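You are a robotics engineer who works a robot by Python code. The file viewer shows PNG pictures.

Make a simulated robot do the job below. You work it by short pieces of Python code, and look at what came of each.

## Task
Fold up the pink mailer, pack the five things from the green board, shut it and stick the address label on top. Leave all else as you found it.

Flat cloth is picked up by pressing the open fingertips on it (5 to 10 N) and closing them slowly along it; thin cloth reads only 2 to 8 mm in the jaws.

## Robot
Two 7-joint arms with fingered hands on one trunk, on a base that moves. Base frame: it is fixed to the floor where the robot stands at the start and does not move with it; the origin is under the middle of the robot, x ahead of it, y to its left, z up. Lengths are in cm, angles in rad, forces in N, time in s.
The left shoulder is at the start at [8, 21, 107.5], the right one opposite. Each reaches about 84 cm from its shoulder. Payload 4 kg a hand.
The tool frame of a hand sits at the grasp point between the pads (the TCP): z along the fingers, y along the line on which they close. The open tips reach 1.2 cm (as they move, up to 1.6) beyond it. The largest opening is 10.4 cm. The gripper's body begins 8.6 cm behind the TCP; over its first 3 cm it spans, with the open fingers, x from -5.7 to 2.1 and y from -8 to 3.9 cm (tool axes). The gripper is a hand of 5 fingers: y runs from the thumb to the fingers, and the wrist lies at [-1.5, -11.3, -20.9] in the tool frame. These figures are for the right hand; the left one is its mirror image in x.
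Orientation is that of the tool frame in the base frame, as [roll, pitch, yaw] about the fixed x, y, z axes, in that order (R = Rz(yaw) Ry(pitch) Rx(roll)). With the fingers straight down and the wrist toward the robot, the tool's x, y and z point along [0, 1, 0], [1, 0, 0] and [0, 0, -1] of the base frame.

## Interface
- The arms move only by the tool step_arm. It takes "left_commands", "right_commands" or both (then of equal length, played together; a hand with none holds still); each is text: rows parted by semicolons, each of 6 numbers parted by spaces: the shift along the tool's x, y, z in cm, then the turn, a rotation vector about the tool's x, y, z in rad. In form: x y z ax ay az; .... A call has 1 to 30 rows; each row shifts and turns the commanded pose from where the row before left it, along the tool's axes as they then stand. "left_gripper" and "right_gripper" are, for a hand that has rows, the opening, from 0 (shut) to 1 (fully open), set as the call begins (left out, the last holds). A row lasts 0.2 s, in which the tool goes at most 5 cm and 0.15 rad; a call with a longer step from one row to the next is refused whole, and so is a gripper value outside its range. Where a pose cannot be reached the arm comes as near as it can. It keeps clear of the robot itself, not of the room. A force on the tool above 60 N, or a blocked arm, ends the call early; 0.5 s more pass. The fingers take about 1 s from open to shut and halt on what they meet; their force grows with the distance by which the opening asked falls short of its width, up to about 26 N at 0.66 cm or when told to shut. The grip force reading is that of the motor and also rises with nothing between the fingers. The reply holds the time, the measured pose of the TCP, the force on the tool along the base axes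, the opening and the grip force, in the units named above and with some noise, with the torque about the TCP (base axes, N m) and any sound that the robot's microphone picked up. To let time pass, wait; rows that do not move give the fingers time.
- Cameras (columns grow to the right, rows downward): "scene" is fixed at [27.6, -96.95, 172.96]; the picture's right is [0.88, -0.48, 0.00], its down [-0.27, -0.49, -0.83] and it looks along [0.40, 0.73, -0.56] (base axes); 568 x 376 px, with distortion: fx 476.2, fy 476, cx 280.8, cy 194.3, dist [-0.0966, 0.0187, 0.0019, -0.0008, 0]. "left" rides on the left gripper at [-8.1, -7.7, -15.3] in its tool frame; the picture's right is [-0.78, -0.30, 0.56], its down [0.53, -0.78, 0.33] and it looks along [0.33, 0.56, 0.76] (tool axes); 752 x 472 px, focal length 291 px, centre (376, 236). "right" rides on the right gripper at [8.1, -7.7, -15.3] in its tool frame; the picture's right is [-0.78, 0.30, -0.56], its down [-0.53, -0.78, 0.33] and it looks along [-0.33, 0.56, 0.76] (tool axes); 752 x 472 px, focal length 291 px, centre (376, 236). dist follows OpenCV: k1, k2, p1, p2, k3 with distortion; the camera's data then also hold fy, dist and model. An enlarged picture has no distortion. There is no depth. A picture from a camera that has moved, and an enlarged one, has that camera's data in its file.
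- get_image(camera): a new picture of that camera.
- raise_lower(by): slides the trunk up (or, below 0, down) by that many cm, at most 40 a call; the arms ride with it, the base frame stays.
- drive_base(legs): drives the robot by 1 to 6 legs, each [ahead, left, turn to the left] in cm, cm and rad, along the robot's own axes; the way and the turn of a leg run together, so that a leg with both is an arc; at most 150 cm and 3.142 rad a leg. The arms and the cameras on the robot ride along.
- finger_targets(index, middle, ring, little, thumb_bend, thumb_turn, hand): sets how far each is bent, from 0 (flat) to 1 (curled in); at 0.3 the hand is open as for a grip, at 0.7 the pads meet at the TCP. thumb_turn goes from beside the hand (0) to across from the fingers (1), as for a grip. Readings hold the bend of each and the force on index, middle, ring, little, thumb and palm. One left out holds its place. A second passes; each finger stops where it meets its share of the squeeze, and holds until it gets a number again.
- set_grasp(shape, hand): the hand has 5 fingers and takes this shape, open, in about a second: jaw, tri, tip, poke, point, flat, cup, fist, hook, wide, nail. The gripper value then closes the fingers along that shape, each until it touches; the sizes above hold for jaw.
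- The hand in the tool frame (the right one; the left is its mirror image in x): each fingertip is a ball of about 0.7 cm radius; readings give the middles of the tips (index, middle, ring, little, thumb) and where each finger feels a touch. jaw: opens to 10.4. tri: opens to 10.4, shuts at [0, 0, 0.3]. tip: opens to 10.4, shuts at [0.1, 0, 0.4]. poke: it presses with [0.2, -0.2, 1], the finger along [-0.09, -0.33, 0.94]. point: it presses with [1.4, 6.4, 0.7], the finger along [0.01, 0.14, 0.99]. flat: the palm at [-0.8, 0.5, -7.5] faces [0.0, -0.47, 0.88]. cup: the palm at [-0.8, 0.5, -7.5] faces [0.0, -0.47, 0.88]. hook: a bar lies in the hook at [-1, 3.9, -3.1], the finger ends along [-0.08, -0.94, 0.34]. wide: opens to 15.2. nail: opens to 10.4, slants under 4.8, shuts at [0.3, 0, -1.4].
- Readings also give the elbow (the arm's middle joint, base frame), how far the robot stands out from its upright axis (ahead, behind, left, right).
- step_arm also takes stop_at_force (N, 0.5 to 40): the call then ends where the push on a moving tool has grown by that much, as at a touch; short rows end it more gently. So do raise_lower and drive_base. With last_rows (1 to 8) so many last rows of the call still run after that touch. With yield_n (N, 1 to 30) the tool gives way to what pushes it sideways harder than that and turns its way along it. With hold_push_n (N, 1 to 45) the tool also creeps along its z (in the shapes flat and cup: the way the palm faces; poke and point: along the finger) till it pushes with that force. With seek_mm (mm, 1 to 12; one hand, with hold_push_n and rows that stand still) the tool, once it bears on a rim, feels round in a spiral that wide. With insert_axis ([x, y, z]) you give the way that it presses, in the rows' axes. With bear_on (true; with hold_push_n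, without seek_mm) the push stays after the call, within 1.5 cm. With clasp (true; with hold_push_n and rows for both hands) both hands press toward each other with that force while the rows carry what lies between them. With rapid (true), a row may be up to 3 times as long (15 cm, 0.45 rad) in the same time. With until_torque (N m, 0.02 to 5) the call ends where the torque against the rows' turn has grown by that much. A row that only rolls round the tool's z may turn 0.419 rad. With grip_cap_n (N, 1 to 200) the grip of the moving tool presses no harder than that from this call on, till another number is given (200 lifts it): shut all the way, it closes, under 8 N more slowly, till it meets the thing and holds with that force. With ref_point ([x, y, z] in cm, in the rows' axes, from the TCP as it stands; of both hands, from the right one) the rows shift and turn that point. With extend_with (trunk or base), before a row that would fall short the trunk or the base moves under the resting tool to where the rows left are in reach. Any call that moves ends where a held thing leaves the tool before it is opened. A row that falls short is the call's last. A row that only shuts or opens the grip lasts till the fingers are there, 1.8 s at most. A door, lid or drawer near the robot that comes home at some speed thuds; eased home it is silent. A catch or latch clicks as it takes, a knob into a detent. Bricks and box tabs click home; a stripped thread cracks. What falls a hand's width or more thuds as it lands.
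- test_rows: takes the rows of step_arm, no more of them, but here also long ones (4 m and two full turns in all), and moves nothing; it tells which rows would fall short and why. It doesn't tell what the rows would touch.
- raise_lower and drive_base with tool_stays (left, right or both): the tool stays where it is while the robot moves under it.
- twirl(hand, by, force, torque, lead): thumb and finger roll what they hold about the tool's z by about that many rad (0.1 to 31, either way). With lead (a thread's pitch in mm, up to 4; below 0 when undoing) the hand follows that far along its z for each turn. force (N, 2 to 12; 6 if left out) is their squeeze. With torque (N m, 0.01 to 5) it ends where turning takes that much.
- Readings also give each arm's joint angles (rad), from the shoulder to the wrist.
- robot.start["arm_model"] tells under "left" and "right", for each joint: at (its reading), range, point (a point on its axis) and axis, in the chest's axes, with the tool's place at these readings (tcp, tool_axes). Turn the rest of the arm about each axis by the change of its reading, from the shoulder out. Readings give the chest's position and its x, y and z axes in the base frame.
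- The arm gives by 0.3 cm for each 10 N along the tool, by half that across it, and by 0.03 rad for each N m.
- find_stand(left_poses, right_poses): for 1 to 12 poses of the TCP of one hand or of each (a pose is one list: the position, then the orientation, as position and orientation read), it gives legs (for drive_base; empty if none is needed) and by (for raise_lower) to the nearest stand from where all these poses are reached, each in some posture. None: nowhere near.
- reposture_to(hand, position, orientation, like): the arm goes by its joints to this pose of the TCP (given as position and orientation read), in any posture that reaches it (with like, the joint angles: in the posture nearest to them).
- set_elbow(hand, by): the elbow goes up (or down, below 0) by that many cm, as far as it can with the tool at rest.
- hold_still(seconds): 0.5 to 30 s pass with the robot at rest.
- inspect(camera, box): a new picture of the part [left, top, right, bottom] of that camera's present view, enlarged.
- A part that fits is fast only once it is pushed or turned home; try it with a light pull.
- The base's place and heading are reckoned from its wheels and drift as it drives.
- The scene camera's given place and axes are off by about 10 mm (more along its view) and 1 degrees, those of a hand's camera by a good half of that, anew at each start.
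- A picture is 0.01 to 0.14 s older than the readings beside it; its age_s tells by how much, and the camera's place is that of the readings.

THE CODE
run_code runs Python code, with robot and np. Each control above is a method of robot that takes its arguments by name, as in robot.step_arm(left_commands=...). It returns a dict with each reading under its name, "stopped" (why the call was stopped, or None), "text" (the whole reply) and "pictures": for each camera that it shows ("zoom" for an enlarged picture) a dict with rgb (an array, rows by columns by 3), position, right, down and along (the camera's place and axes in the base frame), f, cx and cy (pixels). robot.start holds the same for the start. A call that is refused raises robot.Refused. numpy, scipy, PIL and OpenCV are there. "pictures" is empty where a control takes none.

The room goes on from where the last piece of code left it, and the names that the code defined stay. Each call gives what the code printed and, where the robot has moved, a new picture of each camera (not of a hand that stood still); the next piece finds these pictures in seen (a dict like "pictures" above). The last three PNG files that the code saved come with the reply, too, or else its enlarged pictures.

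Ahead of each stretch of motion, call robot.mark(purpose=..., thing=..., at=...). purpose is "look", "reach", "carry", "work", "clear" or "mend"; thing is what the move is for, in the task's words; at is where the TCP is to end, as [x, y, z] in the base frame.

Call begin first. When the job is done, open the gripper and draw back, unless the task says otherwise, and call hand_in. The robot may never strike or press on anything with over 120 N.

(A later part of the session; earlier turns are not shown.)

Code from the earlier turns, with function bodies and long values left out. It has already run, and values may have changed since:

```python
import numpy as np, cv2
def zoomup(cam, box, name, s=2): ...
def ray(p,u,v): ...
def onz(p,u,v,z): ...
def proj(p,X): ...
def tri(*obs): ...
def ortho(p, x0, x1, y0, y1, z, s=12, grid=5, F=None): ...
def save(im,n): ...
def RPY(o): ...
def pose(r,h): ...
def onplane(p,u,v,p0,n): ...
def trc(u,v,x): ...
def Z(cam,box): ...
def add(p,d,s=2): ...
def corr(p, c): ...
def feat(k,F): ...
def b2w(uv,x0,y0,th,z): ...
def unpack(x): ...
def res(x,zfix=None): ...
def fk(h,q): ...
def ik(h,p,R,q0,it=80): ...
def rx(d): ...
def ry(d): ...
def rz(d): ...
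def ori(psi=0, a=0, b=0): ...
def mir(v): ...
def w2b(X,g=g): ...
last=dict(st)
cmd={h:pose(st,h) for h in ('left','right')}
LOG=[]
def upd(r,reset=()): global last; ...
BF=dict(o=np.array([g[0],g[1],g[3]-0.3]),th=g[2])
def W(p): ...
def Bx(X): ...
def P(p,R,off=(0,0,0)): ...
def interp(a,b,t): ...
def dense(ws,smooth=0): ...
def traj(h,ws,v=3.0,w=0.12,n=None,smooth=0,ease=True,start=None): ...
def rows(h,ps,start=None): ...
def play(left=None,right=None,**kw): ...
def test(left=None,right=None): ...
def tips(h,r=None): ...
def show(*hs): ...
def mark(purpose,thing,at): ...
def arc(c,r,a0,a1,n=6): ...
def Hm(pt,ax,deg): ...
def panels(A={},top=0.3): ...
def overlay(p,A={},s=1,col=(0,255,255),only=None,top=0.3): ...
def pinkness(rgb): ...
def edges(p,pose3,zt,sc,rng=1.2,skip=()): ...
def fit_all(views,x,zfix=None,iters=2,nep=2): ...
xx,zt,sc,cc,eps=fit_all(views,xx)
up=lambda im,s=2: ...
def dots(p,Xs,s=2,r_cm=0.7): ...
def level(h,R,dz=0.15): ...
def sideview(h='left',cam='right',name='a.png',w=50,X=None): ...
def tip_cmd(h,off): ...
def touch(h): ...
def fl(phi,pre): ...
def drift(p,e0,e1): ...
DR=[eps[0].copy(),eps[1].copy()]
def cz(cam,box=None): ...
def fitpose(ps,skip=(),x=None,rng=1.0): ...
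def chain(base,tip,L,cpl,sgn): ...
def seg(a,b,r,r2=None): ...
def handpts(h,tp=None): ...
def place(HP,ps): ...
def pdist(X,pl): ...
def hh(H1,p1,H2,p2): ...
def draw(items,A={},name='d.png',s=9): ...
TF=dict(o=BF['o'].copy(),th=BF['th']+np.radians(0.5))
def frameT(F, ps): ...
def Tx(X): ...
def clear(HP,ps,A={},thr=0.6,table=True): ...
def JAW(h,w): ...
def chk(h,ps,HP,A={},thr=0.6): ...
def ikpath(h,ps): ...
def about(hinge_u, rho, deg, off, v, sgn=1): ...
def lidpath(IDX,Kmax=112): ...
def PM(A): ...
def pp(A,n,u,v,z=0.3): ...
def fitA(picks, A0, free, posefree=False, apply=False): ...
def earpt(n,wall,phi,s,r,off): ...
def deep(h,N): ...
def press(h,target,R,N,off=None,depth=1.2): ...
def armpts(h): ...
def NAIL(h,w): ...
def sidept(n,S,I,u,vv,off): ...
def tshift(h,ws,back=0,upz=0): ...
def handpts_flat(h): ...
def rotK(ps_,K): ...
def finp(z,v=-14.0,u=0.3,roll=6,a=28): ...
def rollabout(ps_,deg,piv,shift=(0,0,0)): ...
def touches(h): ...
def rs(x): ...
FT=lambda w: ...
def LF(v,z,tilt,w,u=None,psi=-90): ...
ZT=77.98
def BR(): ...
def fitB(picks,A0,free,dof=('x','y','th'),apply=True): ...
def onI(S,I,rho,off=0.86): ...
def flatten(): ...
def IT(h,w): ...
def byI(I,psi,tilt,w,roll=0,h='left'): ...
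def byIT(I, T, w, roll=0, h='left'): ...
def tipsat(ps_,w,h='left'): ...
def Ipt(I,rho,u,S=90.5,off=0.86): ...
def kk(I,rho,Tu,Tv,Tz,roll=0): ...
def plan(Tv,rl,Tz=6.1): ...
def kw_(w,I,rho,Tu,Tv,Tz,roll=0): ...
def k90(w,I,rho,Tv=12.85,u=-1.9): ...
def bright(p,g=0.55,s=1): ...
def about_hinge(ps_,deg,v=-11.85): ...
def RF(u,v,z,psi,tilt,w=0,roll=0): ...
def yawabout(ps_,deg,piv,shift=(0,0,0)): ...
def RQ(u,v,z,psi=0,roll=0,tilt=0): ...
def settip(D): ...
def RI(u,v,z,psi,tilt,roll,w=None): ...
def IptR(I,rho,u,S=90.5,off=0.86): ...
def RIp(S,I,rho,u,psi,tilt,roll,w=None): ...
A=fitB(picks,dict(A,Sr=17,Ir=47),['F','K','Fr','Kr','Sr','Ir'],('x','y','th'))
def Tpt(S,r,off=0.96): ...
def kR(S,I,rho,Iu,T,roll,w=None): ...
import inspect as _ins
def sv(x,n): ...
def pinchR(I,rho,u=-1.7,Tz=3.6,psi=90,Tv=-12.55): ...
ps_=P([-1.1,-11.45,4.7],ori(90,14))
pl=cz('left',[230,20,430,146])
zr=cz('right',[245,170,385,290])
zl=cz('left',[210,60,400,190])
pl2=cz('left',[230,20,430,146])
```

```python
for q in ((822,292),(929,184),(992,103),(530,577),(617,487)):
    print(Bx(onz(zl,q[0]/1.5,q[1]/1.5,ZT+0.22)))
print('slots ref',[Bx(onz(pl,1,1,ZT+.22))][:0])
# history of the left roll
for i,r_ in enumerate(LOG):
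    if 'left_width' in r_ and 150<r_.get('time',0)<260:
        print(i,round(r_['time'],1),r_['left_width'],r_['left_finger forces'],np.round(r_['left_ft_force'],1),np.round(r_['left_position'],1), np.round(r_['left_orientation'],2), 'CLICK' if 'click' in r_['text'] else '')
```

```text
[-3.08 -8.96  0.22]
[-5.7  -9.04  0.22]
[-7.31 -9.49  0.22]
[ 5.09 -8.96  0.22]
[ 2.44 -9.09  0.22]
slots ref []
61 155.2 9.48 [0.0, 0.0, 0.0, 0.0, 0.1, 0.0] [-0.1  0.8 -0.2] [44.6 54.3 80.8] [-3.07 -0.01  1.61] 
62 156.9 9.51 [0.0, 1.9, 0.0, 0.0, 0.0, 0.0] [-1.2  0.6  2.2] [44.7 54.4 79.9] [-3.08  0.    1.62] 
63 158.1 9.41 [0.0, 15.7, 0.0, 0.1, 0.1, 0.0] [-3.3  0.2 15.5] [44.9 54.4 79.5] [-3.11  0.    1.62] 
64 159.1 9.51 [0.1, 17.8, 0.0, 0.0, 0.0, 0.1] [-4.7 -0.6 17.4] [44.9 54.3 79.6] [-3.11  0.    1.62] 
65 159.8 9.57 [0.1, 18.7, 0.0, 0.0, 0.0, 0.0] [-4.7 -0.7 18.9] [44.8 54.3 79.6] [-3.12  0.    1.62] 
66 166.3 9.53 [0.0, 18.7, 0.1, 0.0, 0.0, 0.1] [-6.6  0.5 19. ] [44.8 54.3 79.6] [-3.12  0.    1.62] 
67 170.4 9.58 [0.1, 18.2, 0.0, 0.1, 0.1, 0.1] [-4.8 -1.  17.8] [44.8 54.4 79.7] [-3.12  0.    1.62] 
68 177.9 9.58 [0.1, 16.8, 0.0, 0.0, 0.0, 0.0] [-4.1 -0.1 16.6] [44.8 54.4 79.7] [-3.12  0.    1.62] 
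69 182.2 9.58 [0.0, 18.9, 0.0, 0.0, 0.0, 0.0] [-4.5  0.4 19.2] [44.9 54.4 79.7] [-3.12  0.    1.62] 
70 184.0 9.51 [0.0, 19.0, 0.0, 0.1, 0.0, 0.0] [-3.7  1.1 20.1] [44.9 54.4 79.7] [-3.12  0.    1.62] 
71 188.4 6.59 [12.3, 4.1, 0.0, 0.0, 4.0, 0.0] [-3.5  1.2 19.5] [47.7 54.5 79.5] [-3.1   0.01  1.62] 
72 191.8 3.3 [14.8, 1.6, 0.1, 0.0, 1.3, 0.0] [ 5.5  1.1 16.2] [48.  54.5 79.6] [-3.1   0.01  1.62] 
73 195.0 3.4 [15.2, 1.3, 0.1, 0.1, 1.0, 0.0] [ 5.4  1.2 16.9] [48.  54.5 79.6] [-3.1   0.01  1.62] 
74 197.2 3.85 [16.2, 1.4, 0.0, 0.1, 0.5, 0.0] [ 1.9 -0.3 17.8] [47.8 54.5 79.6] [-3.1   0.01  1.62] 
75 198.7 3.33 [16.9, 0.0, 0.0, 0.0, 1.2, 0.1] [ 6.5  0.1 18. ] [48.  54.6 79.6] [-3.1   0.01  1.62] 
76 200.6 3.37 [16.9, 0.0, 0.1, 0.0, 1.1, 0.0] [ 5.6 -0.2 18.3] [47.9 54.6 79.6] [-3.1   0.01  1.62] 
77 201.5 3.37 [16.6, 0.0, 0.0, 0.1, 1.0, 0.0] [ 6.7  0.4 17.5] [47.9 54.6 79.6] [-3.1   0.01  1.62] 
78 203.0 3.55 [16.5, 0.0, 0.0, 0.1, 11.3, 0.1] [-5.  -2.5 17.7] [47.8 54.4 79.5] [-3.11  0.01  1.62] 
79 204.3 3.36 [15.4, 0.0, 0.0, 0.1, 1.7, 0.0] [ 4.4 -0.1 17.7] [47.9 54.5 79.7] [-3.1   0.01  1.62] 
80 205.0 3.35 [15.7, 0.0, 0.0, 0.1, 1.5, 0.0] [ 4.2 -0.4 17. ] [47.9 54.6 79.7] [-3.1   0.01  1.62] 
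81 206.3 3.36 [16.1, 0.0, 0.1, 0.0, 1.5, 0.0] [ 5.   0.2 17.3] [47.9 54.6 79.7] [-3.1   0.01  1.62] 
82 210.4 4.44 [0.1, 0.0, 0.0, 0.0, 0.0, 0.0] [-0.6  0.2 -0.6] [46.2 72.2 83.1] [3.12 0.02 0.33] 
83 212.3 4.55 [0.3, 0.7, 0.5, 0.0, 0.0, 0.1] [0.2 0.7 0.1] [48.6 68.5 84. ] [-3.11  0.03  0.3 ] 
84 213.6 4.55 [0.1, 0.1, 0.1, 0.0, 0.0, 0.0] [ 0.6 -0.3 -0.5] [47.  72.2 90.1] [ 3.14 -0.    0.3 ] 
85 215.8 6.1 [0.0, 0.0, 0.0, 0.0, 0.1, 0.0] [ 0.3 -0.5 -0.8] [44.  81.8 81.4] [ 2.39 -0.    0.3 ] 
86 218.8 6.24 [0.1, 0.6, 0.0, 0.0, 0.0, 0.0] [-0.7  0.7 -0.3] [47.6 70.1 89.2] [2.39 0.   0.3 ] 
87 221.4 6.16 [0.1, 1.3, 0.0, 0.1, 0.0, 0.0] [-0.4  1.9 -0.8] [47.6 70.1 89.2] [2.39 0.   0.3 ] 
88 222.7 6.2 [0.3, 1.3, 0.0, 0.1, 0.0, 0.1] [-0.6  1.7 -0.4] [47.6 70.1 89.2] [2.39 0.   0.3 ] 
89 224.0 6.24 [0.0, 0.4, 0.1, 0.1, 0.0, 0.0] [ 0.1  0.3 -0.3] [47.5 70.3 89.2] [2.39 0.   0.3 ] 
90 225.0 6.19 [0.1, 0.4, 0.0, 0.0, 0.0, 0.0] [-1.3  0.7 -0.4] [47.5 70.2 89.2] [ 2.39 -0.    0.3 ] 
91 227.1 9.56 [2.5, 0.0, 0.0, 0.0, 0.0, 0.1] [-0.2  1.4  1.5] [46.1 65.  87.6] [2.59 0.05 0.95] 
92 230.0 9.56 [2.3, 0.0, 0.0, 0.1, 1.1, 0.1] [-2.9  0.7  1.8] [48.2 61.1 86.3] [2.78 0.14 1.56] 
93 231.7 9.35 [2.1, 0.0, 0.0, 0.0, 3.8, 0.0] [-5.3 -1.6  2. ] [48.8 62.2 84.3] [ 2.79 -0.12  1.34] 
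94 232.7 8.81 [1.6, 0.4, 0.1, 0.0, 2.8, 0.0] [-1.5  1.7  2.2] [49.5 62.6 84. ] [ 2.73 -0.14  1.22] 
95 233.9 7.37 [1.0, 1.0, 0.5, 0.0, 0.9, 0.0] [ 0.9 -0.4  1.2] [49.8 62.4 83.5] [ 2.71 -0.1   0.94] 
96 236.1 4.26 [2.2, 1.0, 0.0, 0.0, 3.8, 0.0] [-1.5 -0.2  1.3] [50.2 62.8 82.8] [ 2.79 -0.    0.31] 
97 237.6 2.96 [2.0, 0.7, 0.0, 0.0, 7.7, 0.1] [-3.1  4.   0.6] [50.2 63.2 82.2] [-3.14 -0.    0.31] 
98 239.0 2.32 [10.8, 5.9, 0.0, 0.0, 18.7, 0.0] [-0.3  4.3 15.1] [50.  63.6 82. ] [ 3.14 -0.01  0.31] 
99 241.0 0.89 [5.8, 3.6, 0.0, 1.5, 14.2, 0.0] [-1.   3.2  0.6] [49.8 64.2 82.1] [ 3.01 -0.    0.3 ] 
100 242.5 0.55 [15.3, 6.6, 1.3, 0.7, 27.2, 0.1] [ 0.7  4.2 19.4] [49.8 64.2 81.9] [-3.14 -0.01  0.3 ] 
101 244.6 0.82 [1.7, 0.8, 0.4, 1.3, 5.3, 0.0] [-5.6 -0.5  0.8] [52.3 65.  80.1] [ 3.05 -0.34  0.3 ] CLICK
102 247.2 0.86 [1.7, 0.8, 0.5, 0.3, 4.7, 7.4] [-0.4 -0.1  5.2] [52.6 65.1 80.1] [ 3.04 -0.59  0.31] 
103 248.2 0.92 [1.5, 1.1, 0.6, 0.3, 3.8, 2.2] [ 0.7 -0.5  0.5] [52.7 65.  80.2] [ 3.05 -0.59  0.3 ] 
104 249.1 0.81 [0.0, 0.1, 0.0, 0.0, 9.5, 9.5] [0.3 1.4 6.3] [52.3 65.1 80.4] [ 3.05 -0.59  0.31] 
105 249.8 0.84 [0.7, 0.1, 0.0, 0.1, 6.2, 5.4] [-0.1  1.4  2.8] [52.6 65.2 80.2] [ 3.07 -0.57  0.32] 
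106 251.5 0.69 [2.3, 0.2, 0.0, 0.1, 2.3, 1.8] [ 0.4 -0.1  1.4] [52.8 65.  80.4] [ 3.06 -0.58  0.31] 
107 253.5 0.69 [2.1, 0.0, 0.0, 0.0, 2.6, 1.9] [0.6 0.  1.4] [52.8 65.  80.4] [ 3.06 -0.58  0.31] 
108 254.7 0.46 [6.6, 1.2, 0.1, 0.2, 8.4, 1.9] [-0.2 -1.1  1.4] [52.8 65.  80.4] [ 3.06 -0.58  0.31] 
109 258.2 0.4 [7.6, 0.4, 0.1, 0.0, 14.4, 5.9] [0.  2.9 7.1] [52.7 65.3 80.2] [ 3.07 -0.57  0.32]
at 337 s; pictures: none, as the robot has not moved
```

```python
cmd['right']=pose(last,'right')
ps_=P([-1.1,-10.65,2.45],ori(90,2))
r=play(right=[cmd['right']]+traj('right',[ps_],n=4,ease=False),right_gripper=2.75/10.4); show('right')
if not r['stopped']:
    ps_=P([-1.1,-11.3,2.75],ori(90,9))
    r=play(right=[cmd['right']]*2+traj('right',[ps_],n=4,ease=False)+[ps_]*3,right_gripper=0.0,grip_cap_n=18); show('right')
pl=cz('left',[230,20,430,146]); sv(bright(pl,0.6,1.3),'l')
```

```text
right joints allow a turn about the tool's z of: [2.967, -2.094]
right tcp [ -0.92 -10.74   2.78] err [ 0.18 -0.09  0.33] 0.012 F [0.44 4.22 5.4 ] w 2.78 ff [2.2, 1.5, 2.5, 0.1, 0.0, 0.0] 
   idx [-1.29 -8.51  2.48] mid [ 0.17 -8.5   2.55] th [ -0.93 -12.69   2.36] q [ 0.65  0.52 -0.87  1.39  1.08 -1.63 -1.41]
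right joints allow a turn about the tool's z of: [2.967, -2.094]
right tcp [ -0.79 -11.51   2.67] err [ 0.31 -0.21 -0.08] 0.004 F [ 0.59  5.99 -6.9 ] w 1.65 ff [7.3, 2.8, 0.6, 3.8, 9.8, 0.0] 
   idx [-1.3  -9.85  2.5 ] mid [ 0.33 -9.84  2.67] th [ -0.77 -12.41   2.46] q [ 0.68  0.51 -0.83  1.32  1.17 -1.65 -1.51]
at 345 s; pictures: scene, right, l.png
```

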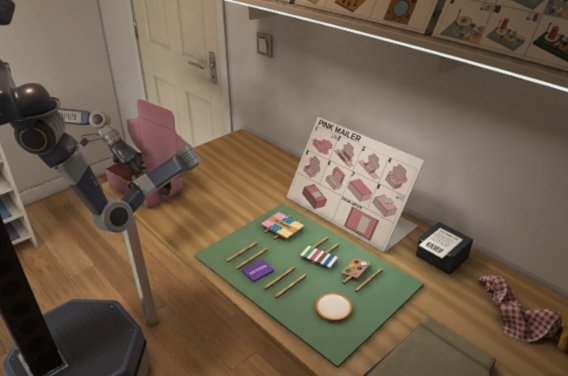

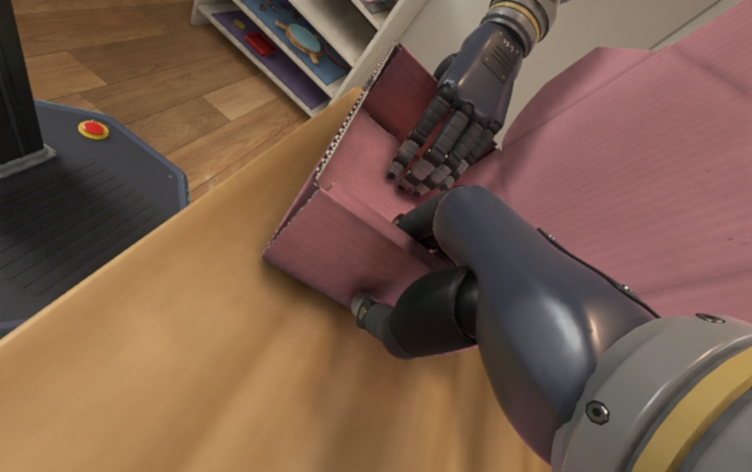

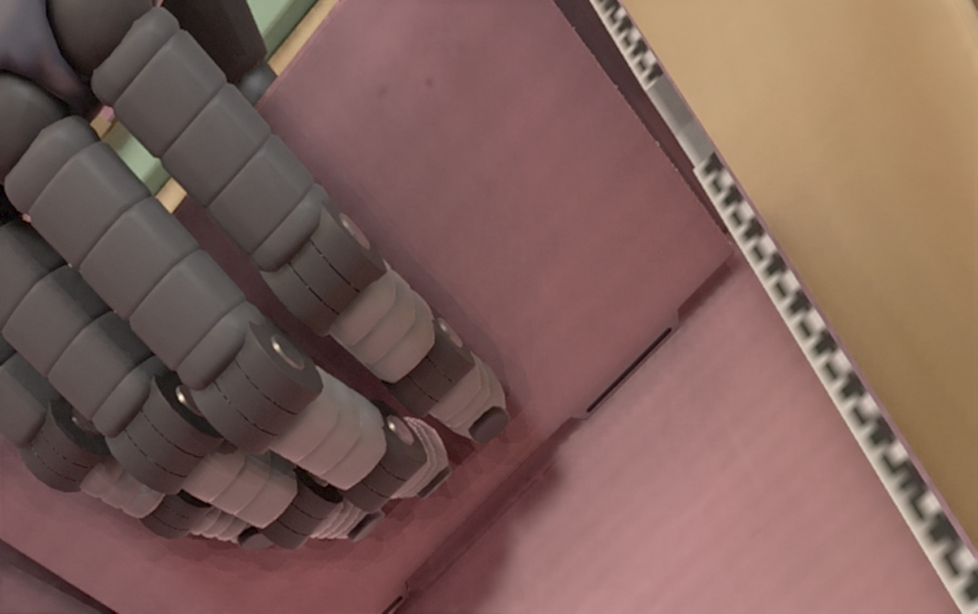

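```python
ps_=P([-1.0,-11.4,2.6],ori(90,9))
r=play(right=[ps_]*5,right_gripper=0.0,grip_cap_n=18); show('right')
pl=cz('left',[230,20,430,146]); sv(bright(pl,0.6,1.3),'l')
```

```text
right joints allow a turn about the tool's z of: [2.967, -2.094]
right tcp [ -0.96 -11.67   2.68] err [ 0.04 -0.27  0.08] 0.003 F [-3.45  2.18 -3.3 ] w 0.88 ff [7.3, 2.5, 1.7, 4.5, 12.7, 0.0] 
   idx [ -1.61 -10.32   2.5 ] mid [  0.18 -10.33   2.63] th [ -1.04 -12.37   2.38] q [ 0.67  0.51 -0.83  1.32  1.18 -1.65 -1.51]
at 349 s; pictures: scene, right, l.png
```

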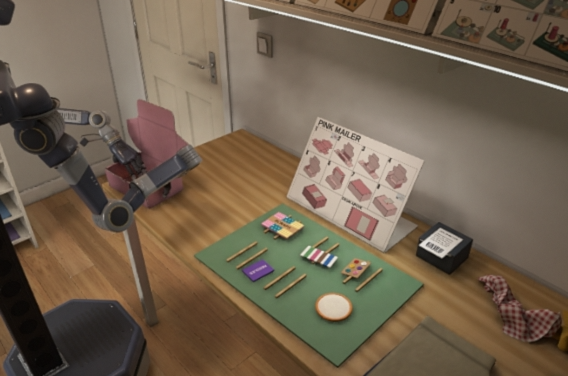

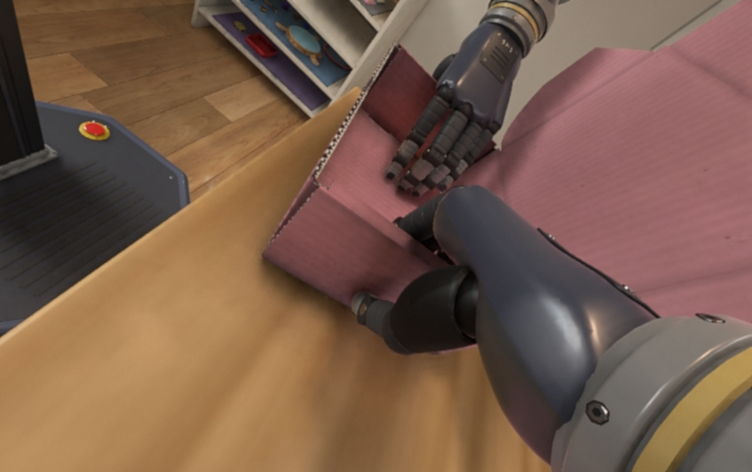

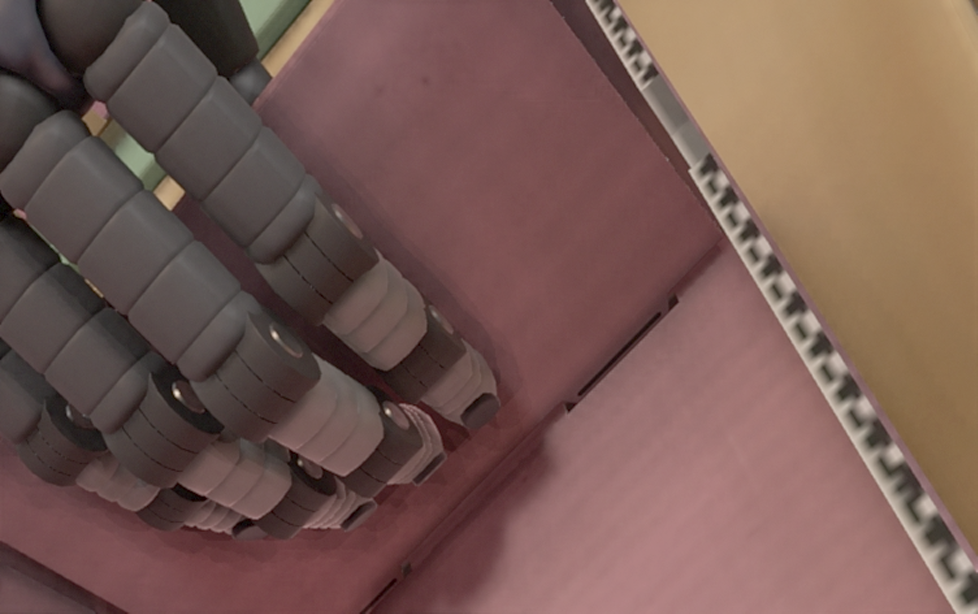

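```python
ps_=P([-1.0,-11.5,1.95],ori(90,2))
r=play(right=[cmd['right']]*2+traj('right',[ps_],n=4,ease=False)+[ps_]*2,right_gripper=0.0,grip_cap_n=5); show('right')
pl=cz('left',[230,20,430,146]); sv(bright(pl,0.6,1.3),'l')
```

```text
right joints allow a turn about the tool's z of: [2.967, -2.094]|heard: click, click
right tcp [ -0.74 -11.66   2.34] err [ 0.26 -0.16  0.39] 0.009 F [-1.39  0.85  4.8 ] w 0.83 ff [1.6, 0.7, 0.3, 2.2, 3.3, 0.1] 
   idx [ -1.36 -10.27   1.95] mid [  0.33 -10.23   1.95] th [ -0.69 -12.36   1.97] q [ 0.65  0.52 -0.87  1.37  1.07 -1.63 -1.44]
at 351 s; pictures: scene, right, left, l.png
```

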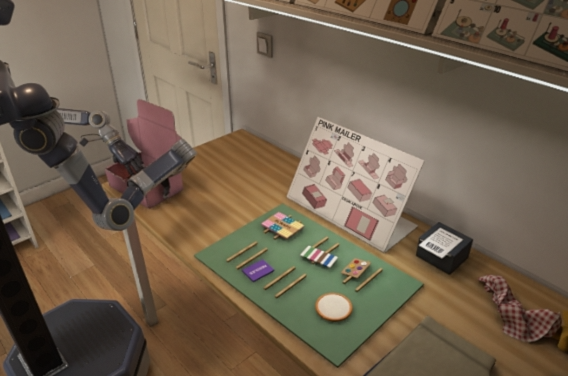

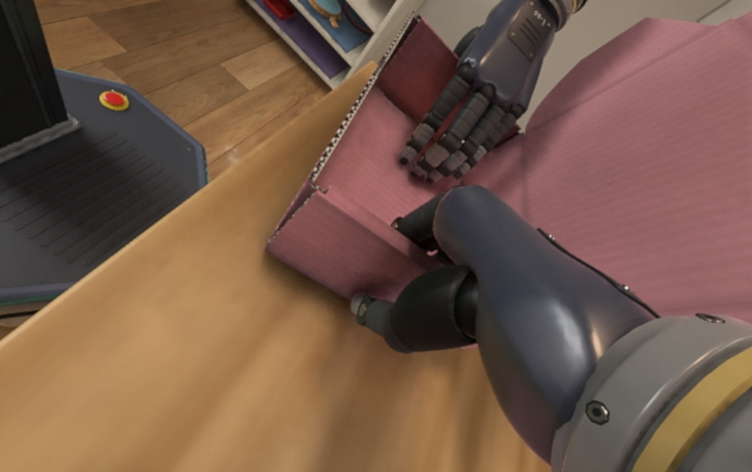

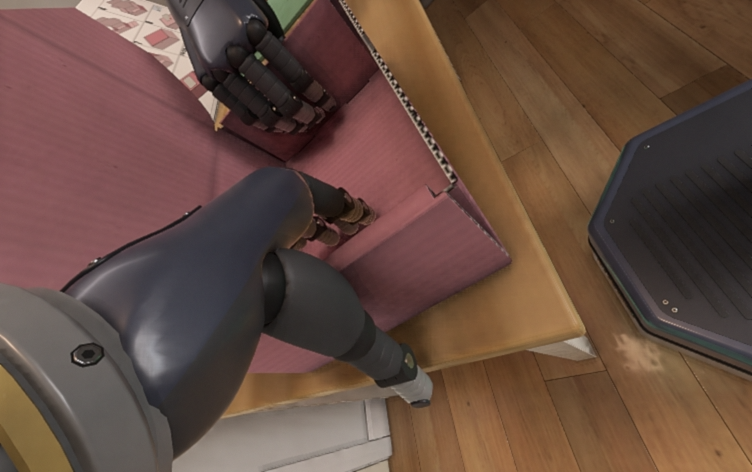

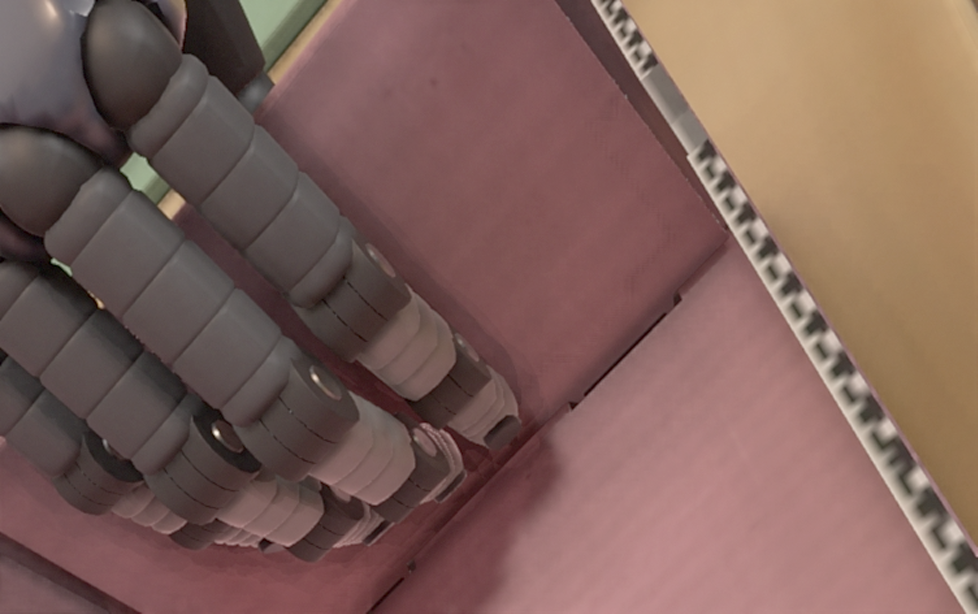

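```python
A.update(Sr=90,Ir=180,Fr=90,Kr=90)
z1=cz('scene',[250,200,345,260]); z2=cz('scene',[290,228,390,295]); z3=cz('scene',[220,235,365,330])
sv(bright(z1,0.85,1.4),'a'); sv(bright(z2,0.85,1.4),'b'); sv(bright(z3,0.85,1.5),'c')
```

```text
at 351 s; pictures: a.png, b.png, c.png
```

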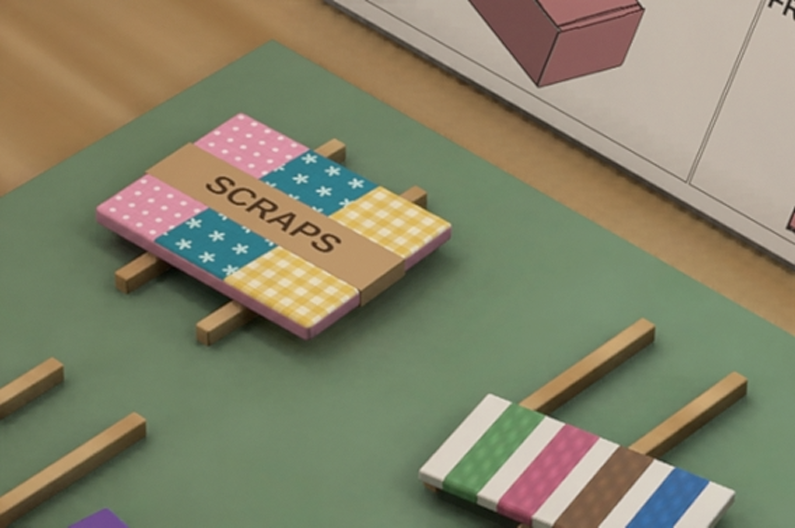

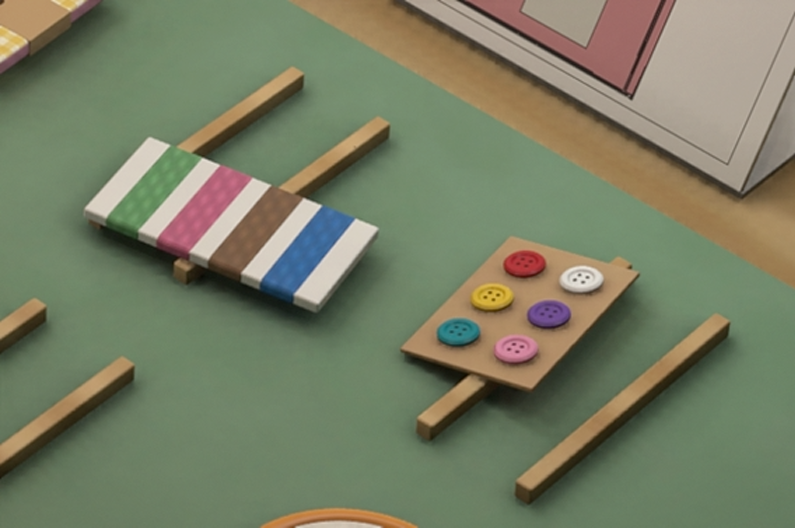

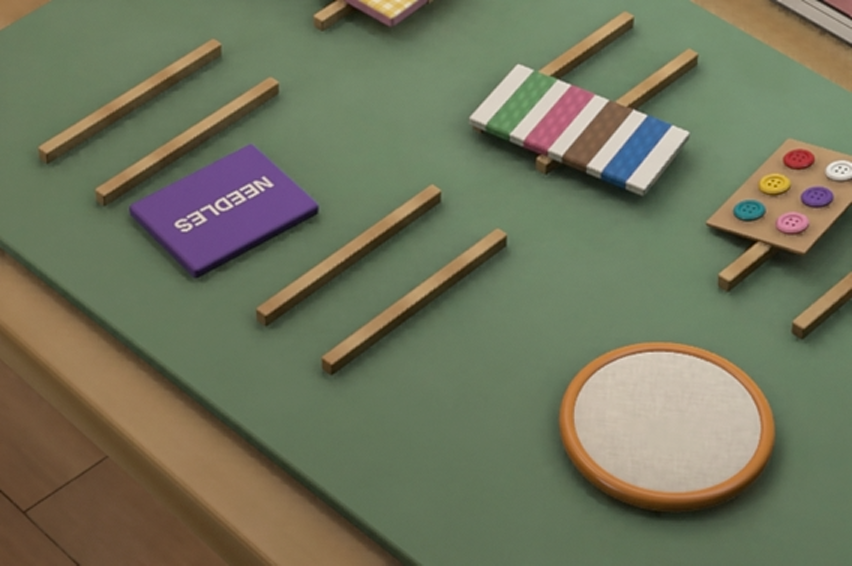

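```python
print(DR, cc, TF)
def meas(p,s,pts,z,name):
    X=np.array([Tx(onz(p,(x+.5)/s-.5,(y+.5)/s-.5,ZT+z)) for x,y in pts]); 
    d=np.roll(X,-1,0)-X
    print(name,'c',np.round(X.mean(0),1),'sides',np.round(np.linalg.norm(d,axis=1),1),'dirs',np.round(np.degrees(np.arctan2(d[:,1],d[:,0])),0)); print(np.round(X[:,:2],1).tolist()); return X
meas(z1,1.4,[(97,211),(240,113),(451,227),(309,327)],2.1,'scraps')
meas(z2,1.4,[(86,208),(152,138),(378,229),(316,303)],2.0,'thread')
meas(z2,1.4,[(401,350),(511,237),(638,272),(529,388)],1.5,'button')
meas(z3,1.5,[(130,209),(251,145),(319,206),(195,271)],1.0,'needles')
meas(z3,1.5,[(560,420),(665,342),(775,428),(672,505)],1.2,'hoop')
meas(z3,1.5,[(43,150),(218,42),(275,80),(101,193)],1.2,'rails1')
meas(z3,1.5,[(262,311),(437,188),(503,231),(328,361)],1.2,'rails2')
meas(z2,1.4,[(423,421),(625,261),(724,318),(523,486)],1.2,'rails3')
meas(z2,1.4,[(95,218),(298,71),(385,121),(182,265)],1.2,'rails4')
meas(z1,1.4,[(122,274),(339,143),(421,190),(203,326)],1.2,'rails5')
```

```text
[array([67.3 , 43.42,  0.23]), array([67.54, 43.35,  0.22])] {'scene': array([-0.01,  0.01,  0.01, -0.2 ,  0.12, -0.38]), 'left': array([ 0.  , -0.01, -0.  ,  0.08,  0.25,  0.34]), 'right': array([-0.  ,  0.01, -0.01,  0.29, -0.2 , -0.11])} {'o': array([67.65, 43.34, 77.98]), 'th': np.float64(0.21949508881242163)}
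scraps c [ 10.8 -39.2   2.1] sides [ 8.3 11.   8.1 10.7] dirs [   6.  -85. -175.   96.]
[[6.1, -34.3], [14.4, -33.3], [15.3, -44.3], [7.2, -44.9]]
thread c [  8.4 -57.5   2. ] sides [4.9 9.8 4.8 9.8] dirs [  14.  -76. -166.  105.]
[[4.8, -53.3], [9.5, -52.2], [11.9, -61.7], [7.2, -62.8]]
button c [ 12.8 -67.9   1.5] sides [7.7 4.9 7.8 4.8] dirs [   9.  -67. -171.  113.]
[[8.1, -66.2], [15.7, -65.0], [17.6, -69.5], [9.9, -70.7]]
needles c [ -7.9 -49.    1. ] sides [7.4 5.7 7.4 5.5] dirs [ -4. -95. 174.  86.]
[[-11.4, -45.9], [-4.0, -46.4], [-4.5, -52.1], [-11.8, -51.4]]
hoop c [ -2.6 -73.4   1.2] sides [7.  6.9 6.6 6.7] dirs [  0. -93. 178.  90.]
[[-6.0, -70.0], [1.0, -70.0], [0.7, -76.8], [-6.0, -76.7]]
rails1 c [ -6.  -41.7   1.2] sides [11.9  4.4 11.9  4.5] dirs [   2.  -88. -177.   92.]
[[-12.0, -39.8], [-0.1, -39.3], [0.1, -43.7], [-11.8, -44.2]]
rails2 c [ -5.3 -57.7   1.2] sides [11.8  4.4 11.9  4.5] dirs [   2.  -87. -177.   92.]
[[-11.3, -55.7], [0.5, -55.3], [0.7, -59.7], [-11.2, -60.2]]
rails3 c [ 12.2 -71.    1.2] sides [11.9  4.4 12.   4.5] dirs [   2.  -87. -178.   92.]
[[6.2, -69.0], [18.1, -68.6], [18.3, -73.0], [6.3, -73.5]]
rails4 c [ 11.5 -55.1   1.2] sides [12.1  4.4 11.8  4.1] dirs [   3.  -87. -178.   97.]
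[[5.3, -53.3], [17.4, -52.6], [17.6, -57.0], [5.8, -57.4]]
rails5 c [ 11.  -39.    1.2] sides [11.7  4.4 11.8  4.4] dirs [   2.  -87. -178.   92.]
[[5.0, -37.0], [16.7, -36.6], [16.9, -41.0], [5.2, -41.4]]
at 351 s; pictures: none, as the robot has not moved
```

```python
print({k:v for k,v in last.items() if k.startswith(('robot','chest','trunk','stands','base'))})
def TW(x): return TF['o']+rz(np.degrees(TF['th']))@np.array(x,float)
def TR(): return rz(np.degrees(TF['th']))
def PT(p,R,off=(0,0,0)):
    Rw=TR()@R; return (TW(p)-Rw@np.array(off,float),Rw)
print(Tx(BF['o']),np.degrees(BF['th']-TF['th']))
g=pose(last,'right'); gl=(Bx(g[0]),BR().T@g[1])
def carry(u,v,z,yaw):
    Rb=TR()@rz(yaw); return (TW([u,v,z])+Rb@gl[0],Rb@gl[1])
tc=traj('right',[carry(-9.4,12.5,1.2,8),carry(-8,0,2,4),carry(-7.5,-13,1.2,1),carry(-7.5,-13.5,0,1)],smooth=2)
test(right=tc)
```

```text
{'trunk travel left (down, up)': [-59.0, 25.0], 'robot x, y, heading': [13.82, 44.8, 0.23], 'stands out': [51.2, 27.0, 49.9, 36.8], 'chest position': [13.78, 45.03, 121.54], 'chest axes': [[0.9739, 0.227, 0.0003], [-0.227, 0.9739, -0.0012], [-0.0006, 0.0011, 1.0]]}
[-9.39 13.35  0.  ] 8.45407363175638
right_commands every row is in reach
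right fingertips at the last pose, as now bent (base frame): [[64.5, 17.8, 80.0], [66.2, 18.3, 80.1], [67.8, 18.7, 80.5], [69.2, 18.8, 81.7], [65.6, 15.9, 80.0]]
at 351 s; pictures: scene
```

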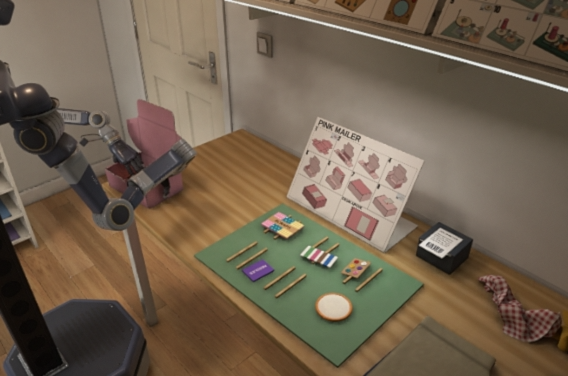

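```python
cmd['left']=pose(last,'left'); cmd['right']=pose(last,'right')
lp=Bx(cmd['left'][0])
tl=traj('left',[P([lp[0]-0.3,10.3,6],ori(-90)),P([-2.0,11.5,12.5],ori(-84,3)),PT([-17,32,17],ori(-45,15)),PT([-20,36,17],ori(-25,20))],v=3.2,w=0.13,smooth=2)
HPl=handpts('left'); chk('left',tl,HPl,A,0.5); print(len(tl)); test(left=tl)
g=cmd['right']; gl=(Bx(g[0])+[0,0,-0.15],BR().T@g[1])
tc=traj('right',[carry(-9.4,12.8,1.3,8),carry(-8.7,0,2.2,5),carry(-8,-12.5,1.5,1.5),carry(-8,-13.3,0.45,1)],v=2.6,w=0.06,smooth=2)
print(len(tc)); print([np.round(Bx(p[0]),1).tolist() for p in tl[:8]])
```

```text
12
left_commands every row is in reach
left fingertips at the last pose, as now bent (base frame): [[46.0, 71.5, 96.2], [46.7, 73.1, 96.3], [46.8, 74.8, 96.6], [46.4, 76.4, 98.5], [35.2, 74.7, 93.0]]
12
[[-0.6, 10.0, 2.9], [-0.8, 10.3, 6.0], [-1.4, 10.9, 9.1], [-2.0, 11.7, 12.1], [-2.6, 13.3, 13.5], [-3.2, 15.1, 14.5], [-3.9, 16.9, 15.5], [-4.5, 18.7, 16.5]]
at 351 s; pictures: scene
```

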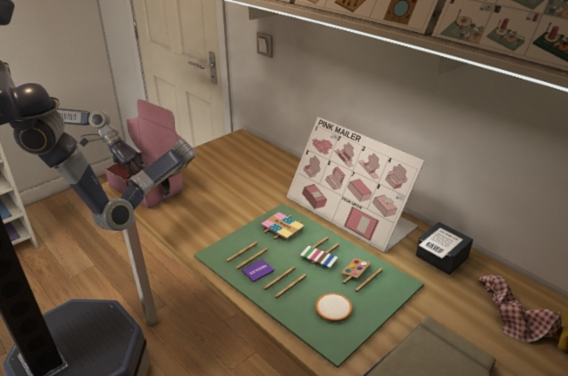

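```python
mark('clear','pink mailer',tl[-1][0])
g2=(g[0]+[0,0,-0.05],g[1])
r=play(left=tl,right=[g2],right_gripper=0.0,grip_cap_n=16); show()
if not r['stopped']:
    mark('carry','pink mailer',tc[-1][0])
    tc=traj('right',[carry(-9.4,12.8,1.3,8),carry(-8.7,0,2.2,5),carry(-8,-12.5,1.5,1.5),carry(-8,-13.3,0.3,1)],v=2.2,w=0.06,smooth=2)
    r=play(right=tc); print(last['right_ft_force'],last['right_finger forces'],last['right_width'],last['right_ft_torque'] if 'right_ft_torque' in last else [k for k in last if 'torq' in k])
zs=cz('scene',[150,120,300,250]); sv(bright(zs,0.8,1.3),'a')
```

```text
left joints allow a turn about the tool's z of: [0.349, -0.175]|right joints allow a turn about the tool's z of: [2.967, -2.094]
left tcp [-7.11 23.3  16.88] err [ 0.06 -0.67 -0.12] 0.070 F [-0.04  1.3   0.5 ] w 10.02 ff [0.0, 0.0, 0.1, 0.0, 0.0, 0.1] 
   idx [-2.85 19.64 18.2 ] mid [-1.8  21.06 18.21] th [-11.78  26.43  14.99] q [ 1.86  1.6  -2.28  2.47  0.1  -0.33  1.  ]
right tcp [ -0.61 -11.86   2.34] err [ 0.13 -0.2   0.05] 0.000 F [ 0.9  -0.45  5.2 ] w 0.75 ff [7.2, 1.9, 0.9, 3.8, 14.1, 0.0] 
   idx [ -1.04 -10.54   1.95] mid [  0.45 -10.57   2.07] th [ -0.74 -12.56   2.07] q [ 0.66  0.52 -0.87  1.37  1.07 -1.64 -1.44]
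right joints allow a turn about the tool's z of: [3.665, -1.396]
[0.1, 2.1, 3.3] [9.5, 1.9, 0.0, 1.9, 11.7, 0.1] 0.61 ['left_wrist_torque', 'right_wrist_torque']
at 358 s; pictures: scene, right, left, a.png
```

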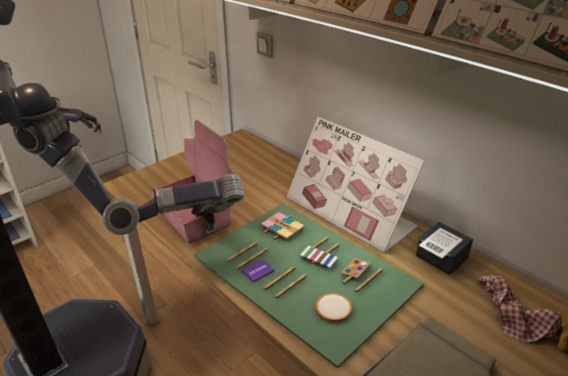

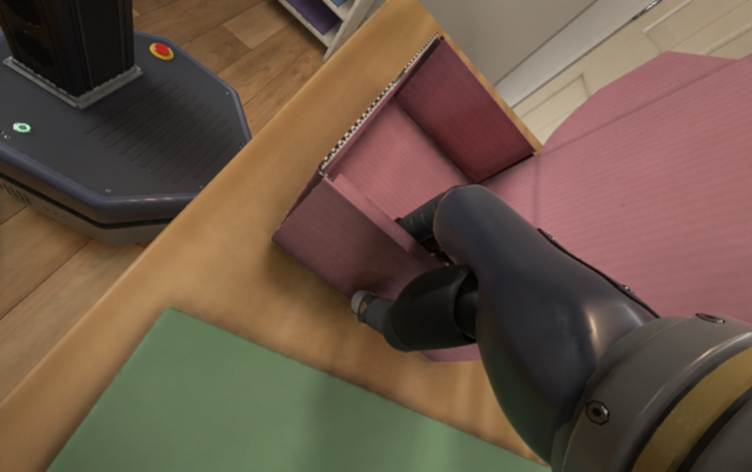

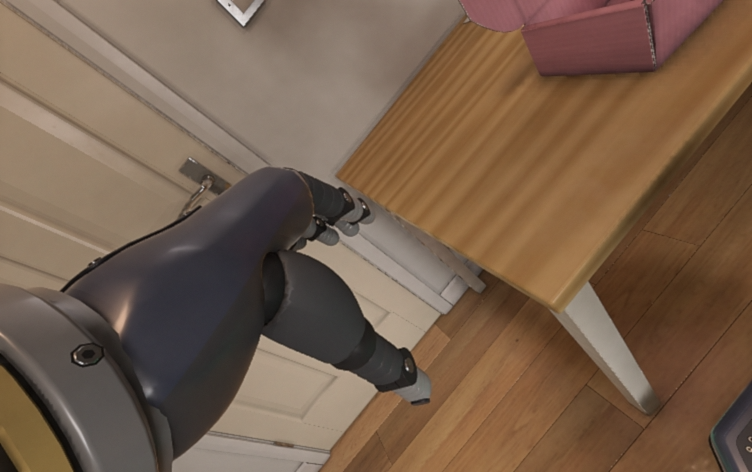

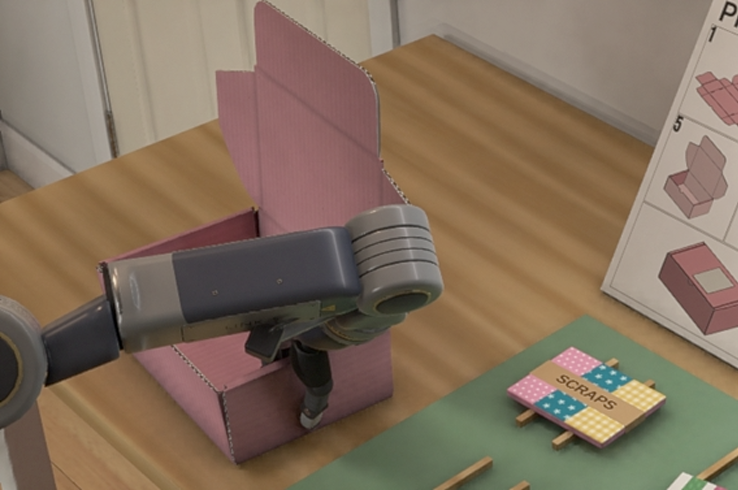

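```python
BF['o']=TW([-8,-13.3,0]); BF['th']=TF['th']+np.radians(1)
pr=cz('right'); pl=cz('left')
picks=[(zs,1.3,'B',-7.72,-11.9,236,463),(zs,1.3,'B',7.72,-11.9,393,398),(zs,1.3,'F',-15.28,-11.55,221,391),(zs,1.3,'F',-15.28,11.55,98,267),(zs,1.3,'K',15.3,11.55,257,207),
(pr,1,'B',-7.72,-11.9,273,239),(pr,1,'F',-15.28,11.55,441,35),(pr,1,'K',15.3,11.55,540,153),(pr,1,'F',-15.28,-11.55,320,171),
(pl,1,'B',7.72,11.9,541,74),(pl,1,'B',-7.72,11.9,655,70)]
A2=fitB(picks,A,['F','K']); print(Tx(BF['o']),np.degrees(BF['th']-TF['th'])); show('right')
sv(overlay(pr,A2,1.5),'a'); sv(overlay(zs,A2,1.3),'b')
```

```text
{'F': 88.2, 'K': 86.6} {'x': 1.33, 'y': -0.36, 'th': -6.5} res [0.3  0.13 0.11 0.09 0.22 0.38 0.2  0.33 0.17 0.48 0.27]
[ -6.66 -13.64   0.  ] -5.503307007022328
right tcp [ -1.   -11.68   2.3 ] err [-0.22 -0.22 -0.19] 0.002 F [0.36 2.07 3.3 ] w 0.61 ff [9.5, 1.9, 0.0, 1.9, 11.7, 0.1] 
   idx [ -1.77 -10.45   1.8 ] mid [  0.02 -10.38   2.06] th [ -0.97 -12.28   2.09] q [ 1.03  0.77 -0.73  0.95  1.11 -1.85 -1.94]
at 358 s; pictures: a.png, b.png
```

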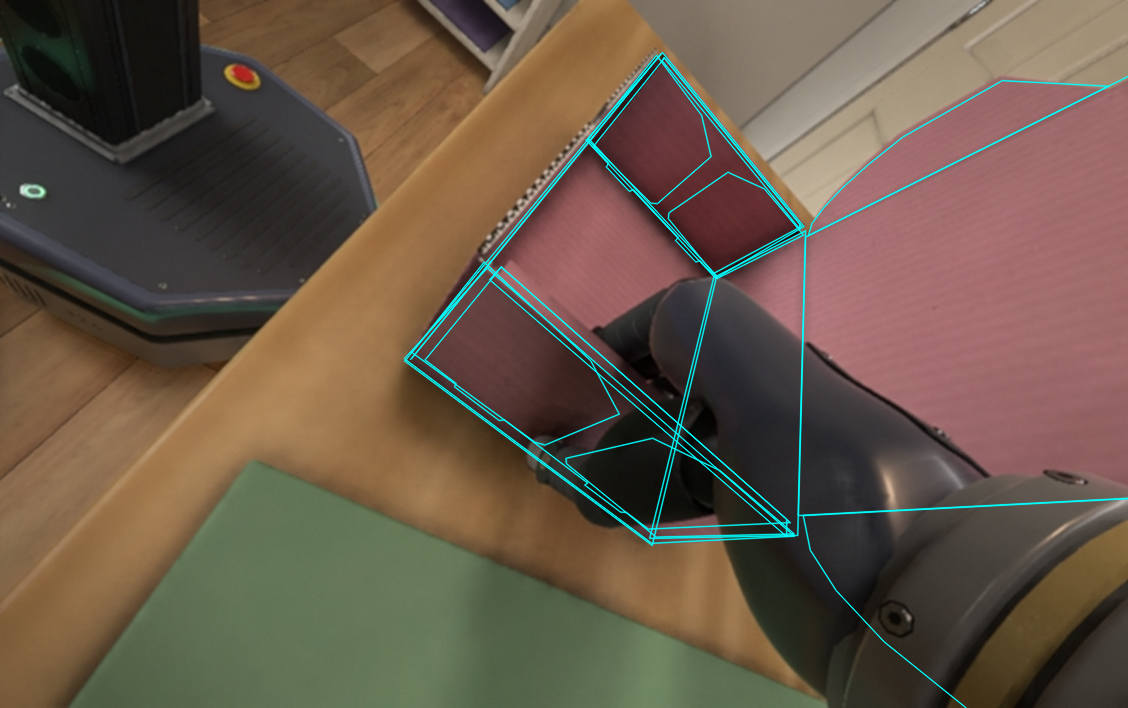

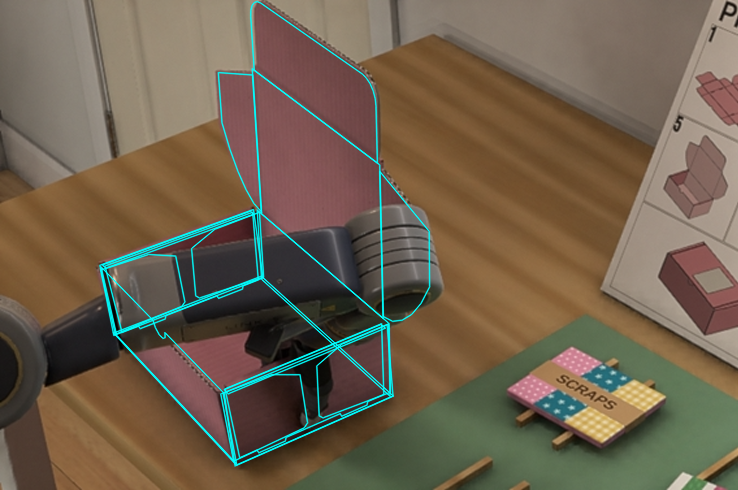

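```python
A.update(A2)
cmd['right']=pose(last,'right'); g=cmd['right']
up=lambda ps,d:(ps[0]+[0,0,d],ps[1])
tr=[up(g,0.1),up(g,0.2)]+traj('right',[up(g,4),P([-2.0,-12.0,10.8],ori(88,3)),PT([-12,-24,15],ori(50,10)),PT([-13,-22,17],ori(10,15))],v=3.2,w=0.14,smooth=2,start=up(g,0.2))
chk('right',tr[2:],handpts('right',JAW('right',4)),A,0.4); print(len(tr)); test(right=tr)
mark('clear','pink mailer',tr[-1][0])
r=play(right=tr,right_gripper=0.4,grip_cap_n=200); show('right')
if not r['stopped']:
    mark('reach','the things on the green board',TW([-13,-59,17]))
    r=robot.drive_base(legs=[[-0.8,-37,0]]); upd(r,('left','right')); print(r['stopped'],r['robot x, y, heading'],Tx(np.r_[r['robot x, y, heading'][:2],0]))
```

```text
15
right_commands every row is in reach
right fingertips at the last pose, as now bent (base frame): [[60.9, 20.1, 94.8], [61.5, 18.5, 95.0], [62.0, 17.0, 95.4], [62.0, 15.4, 96.5], [59.4, 18.8, 94.6]]
right joints allow a turn about the tool's z of: [1.571, -3.491]
right tcp [-5.45 -8.89 16.95] err [ 0.06  0.04 -0.05] 0.009 F [-0.55  0.47 -0.1 ] w 4.24 ff [0.1, 0.1, 0.0, 0.1, 0.0, 0.0] 
   idx [-2.94 -7.53 17.33] mid [-2.37 -9.22 17.29] th [-8.02 -9.61 15.92] q [ 1.54  0.19 -0.71  2.12  0.83 -1.59 -0.65]
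None [21.34, 9.87, 0.235] [-52.49 -22.58 -77.98]
at 366 s; pictures: scene, right, left
```

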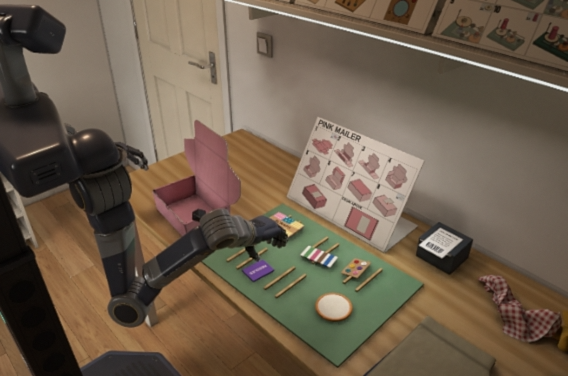

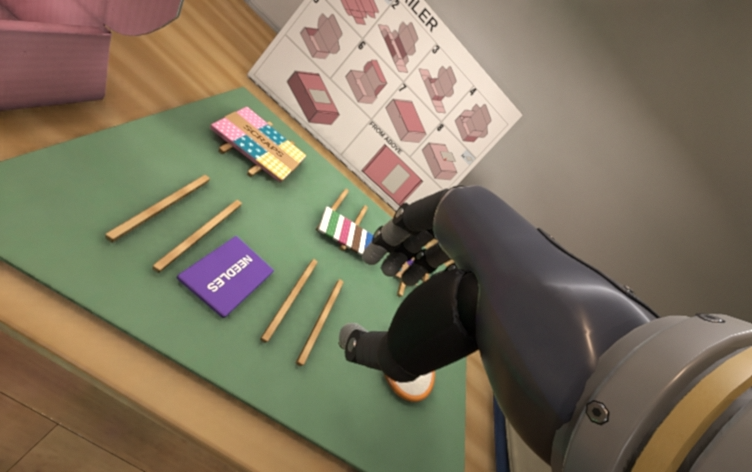

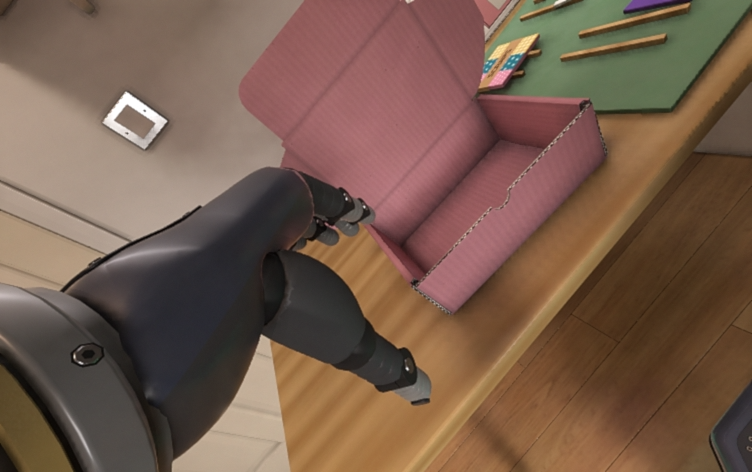

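```python
ra=cz('right',[190,90,400,270]); rb=cz('right',[90,160,360,380]); la=cz('left',[470,0,710,120])
sv(bright(ra,0.85,1.6),'a'); sv(bright(rb,0.85,1.6),'b'); sv(bright(la,0.85,1.5),'c')
```

```text
at 366 s; pictures: a.png, b.png, c.png
```

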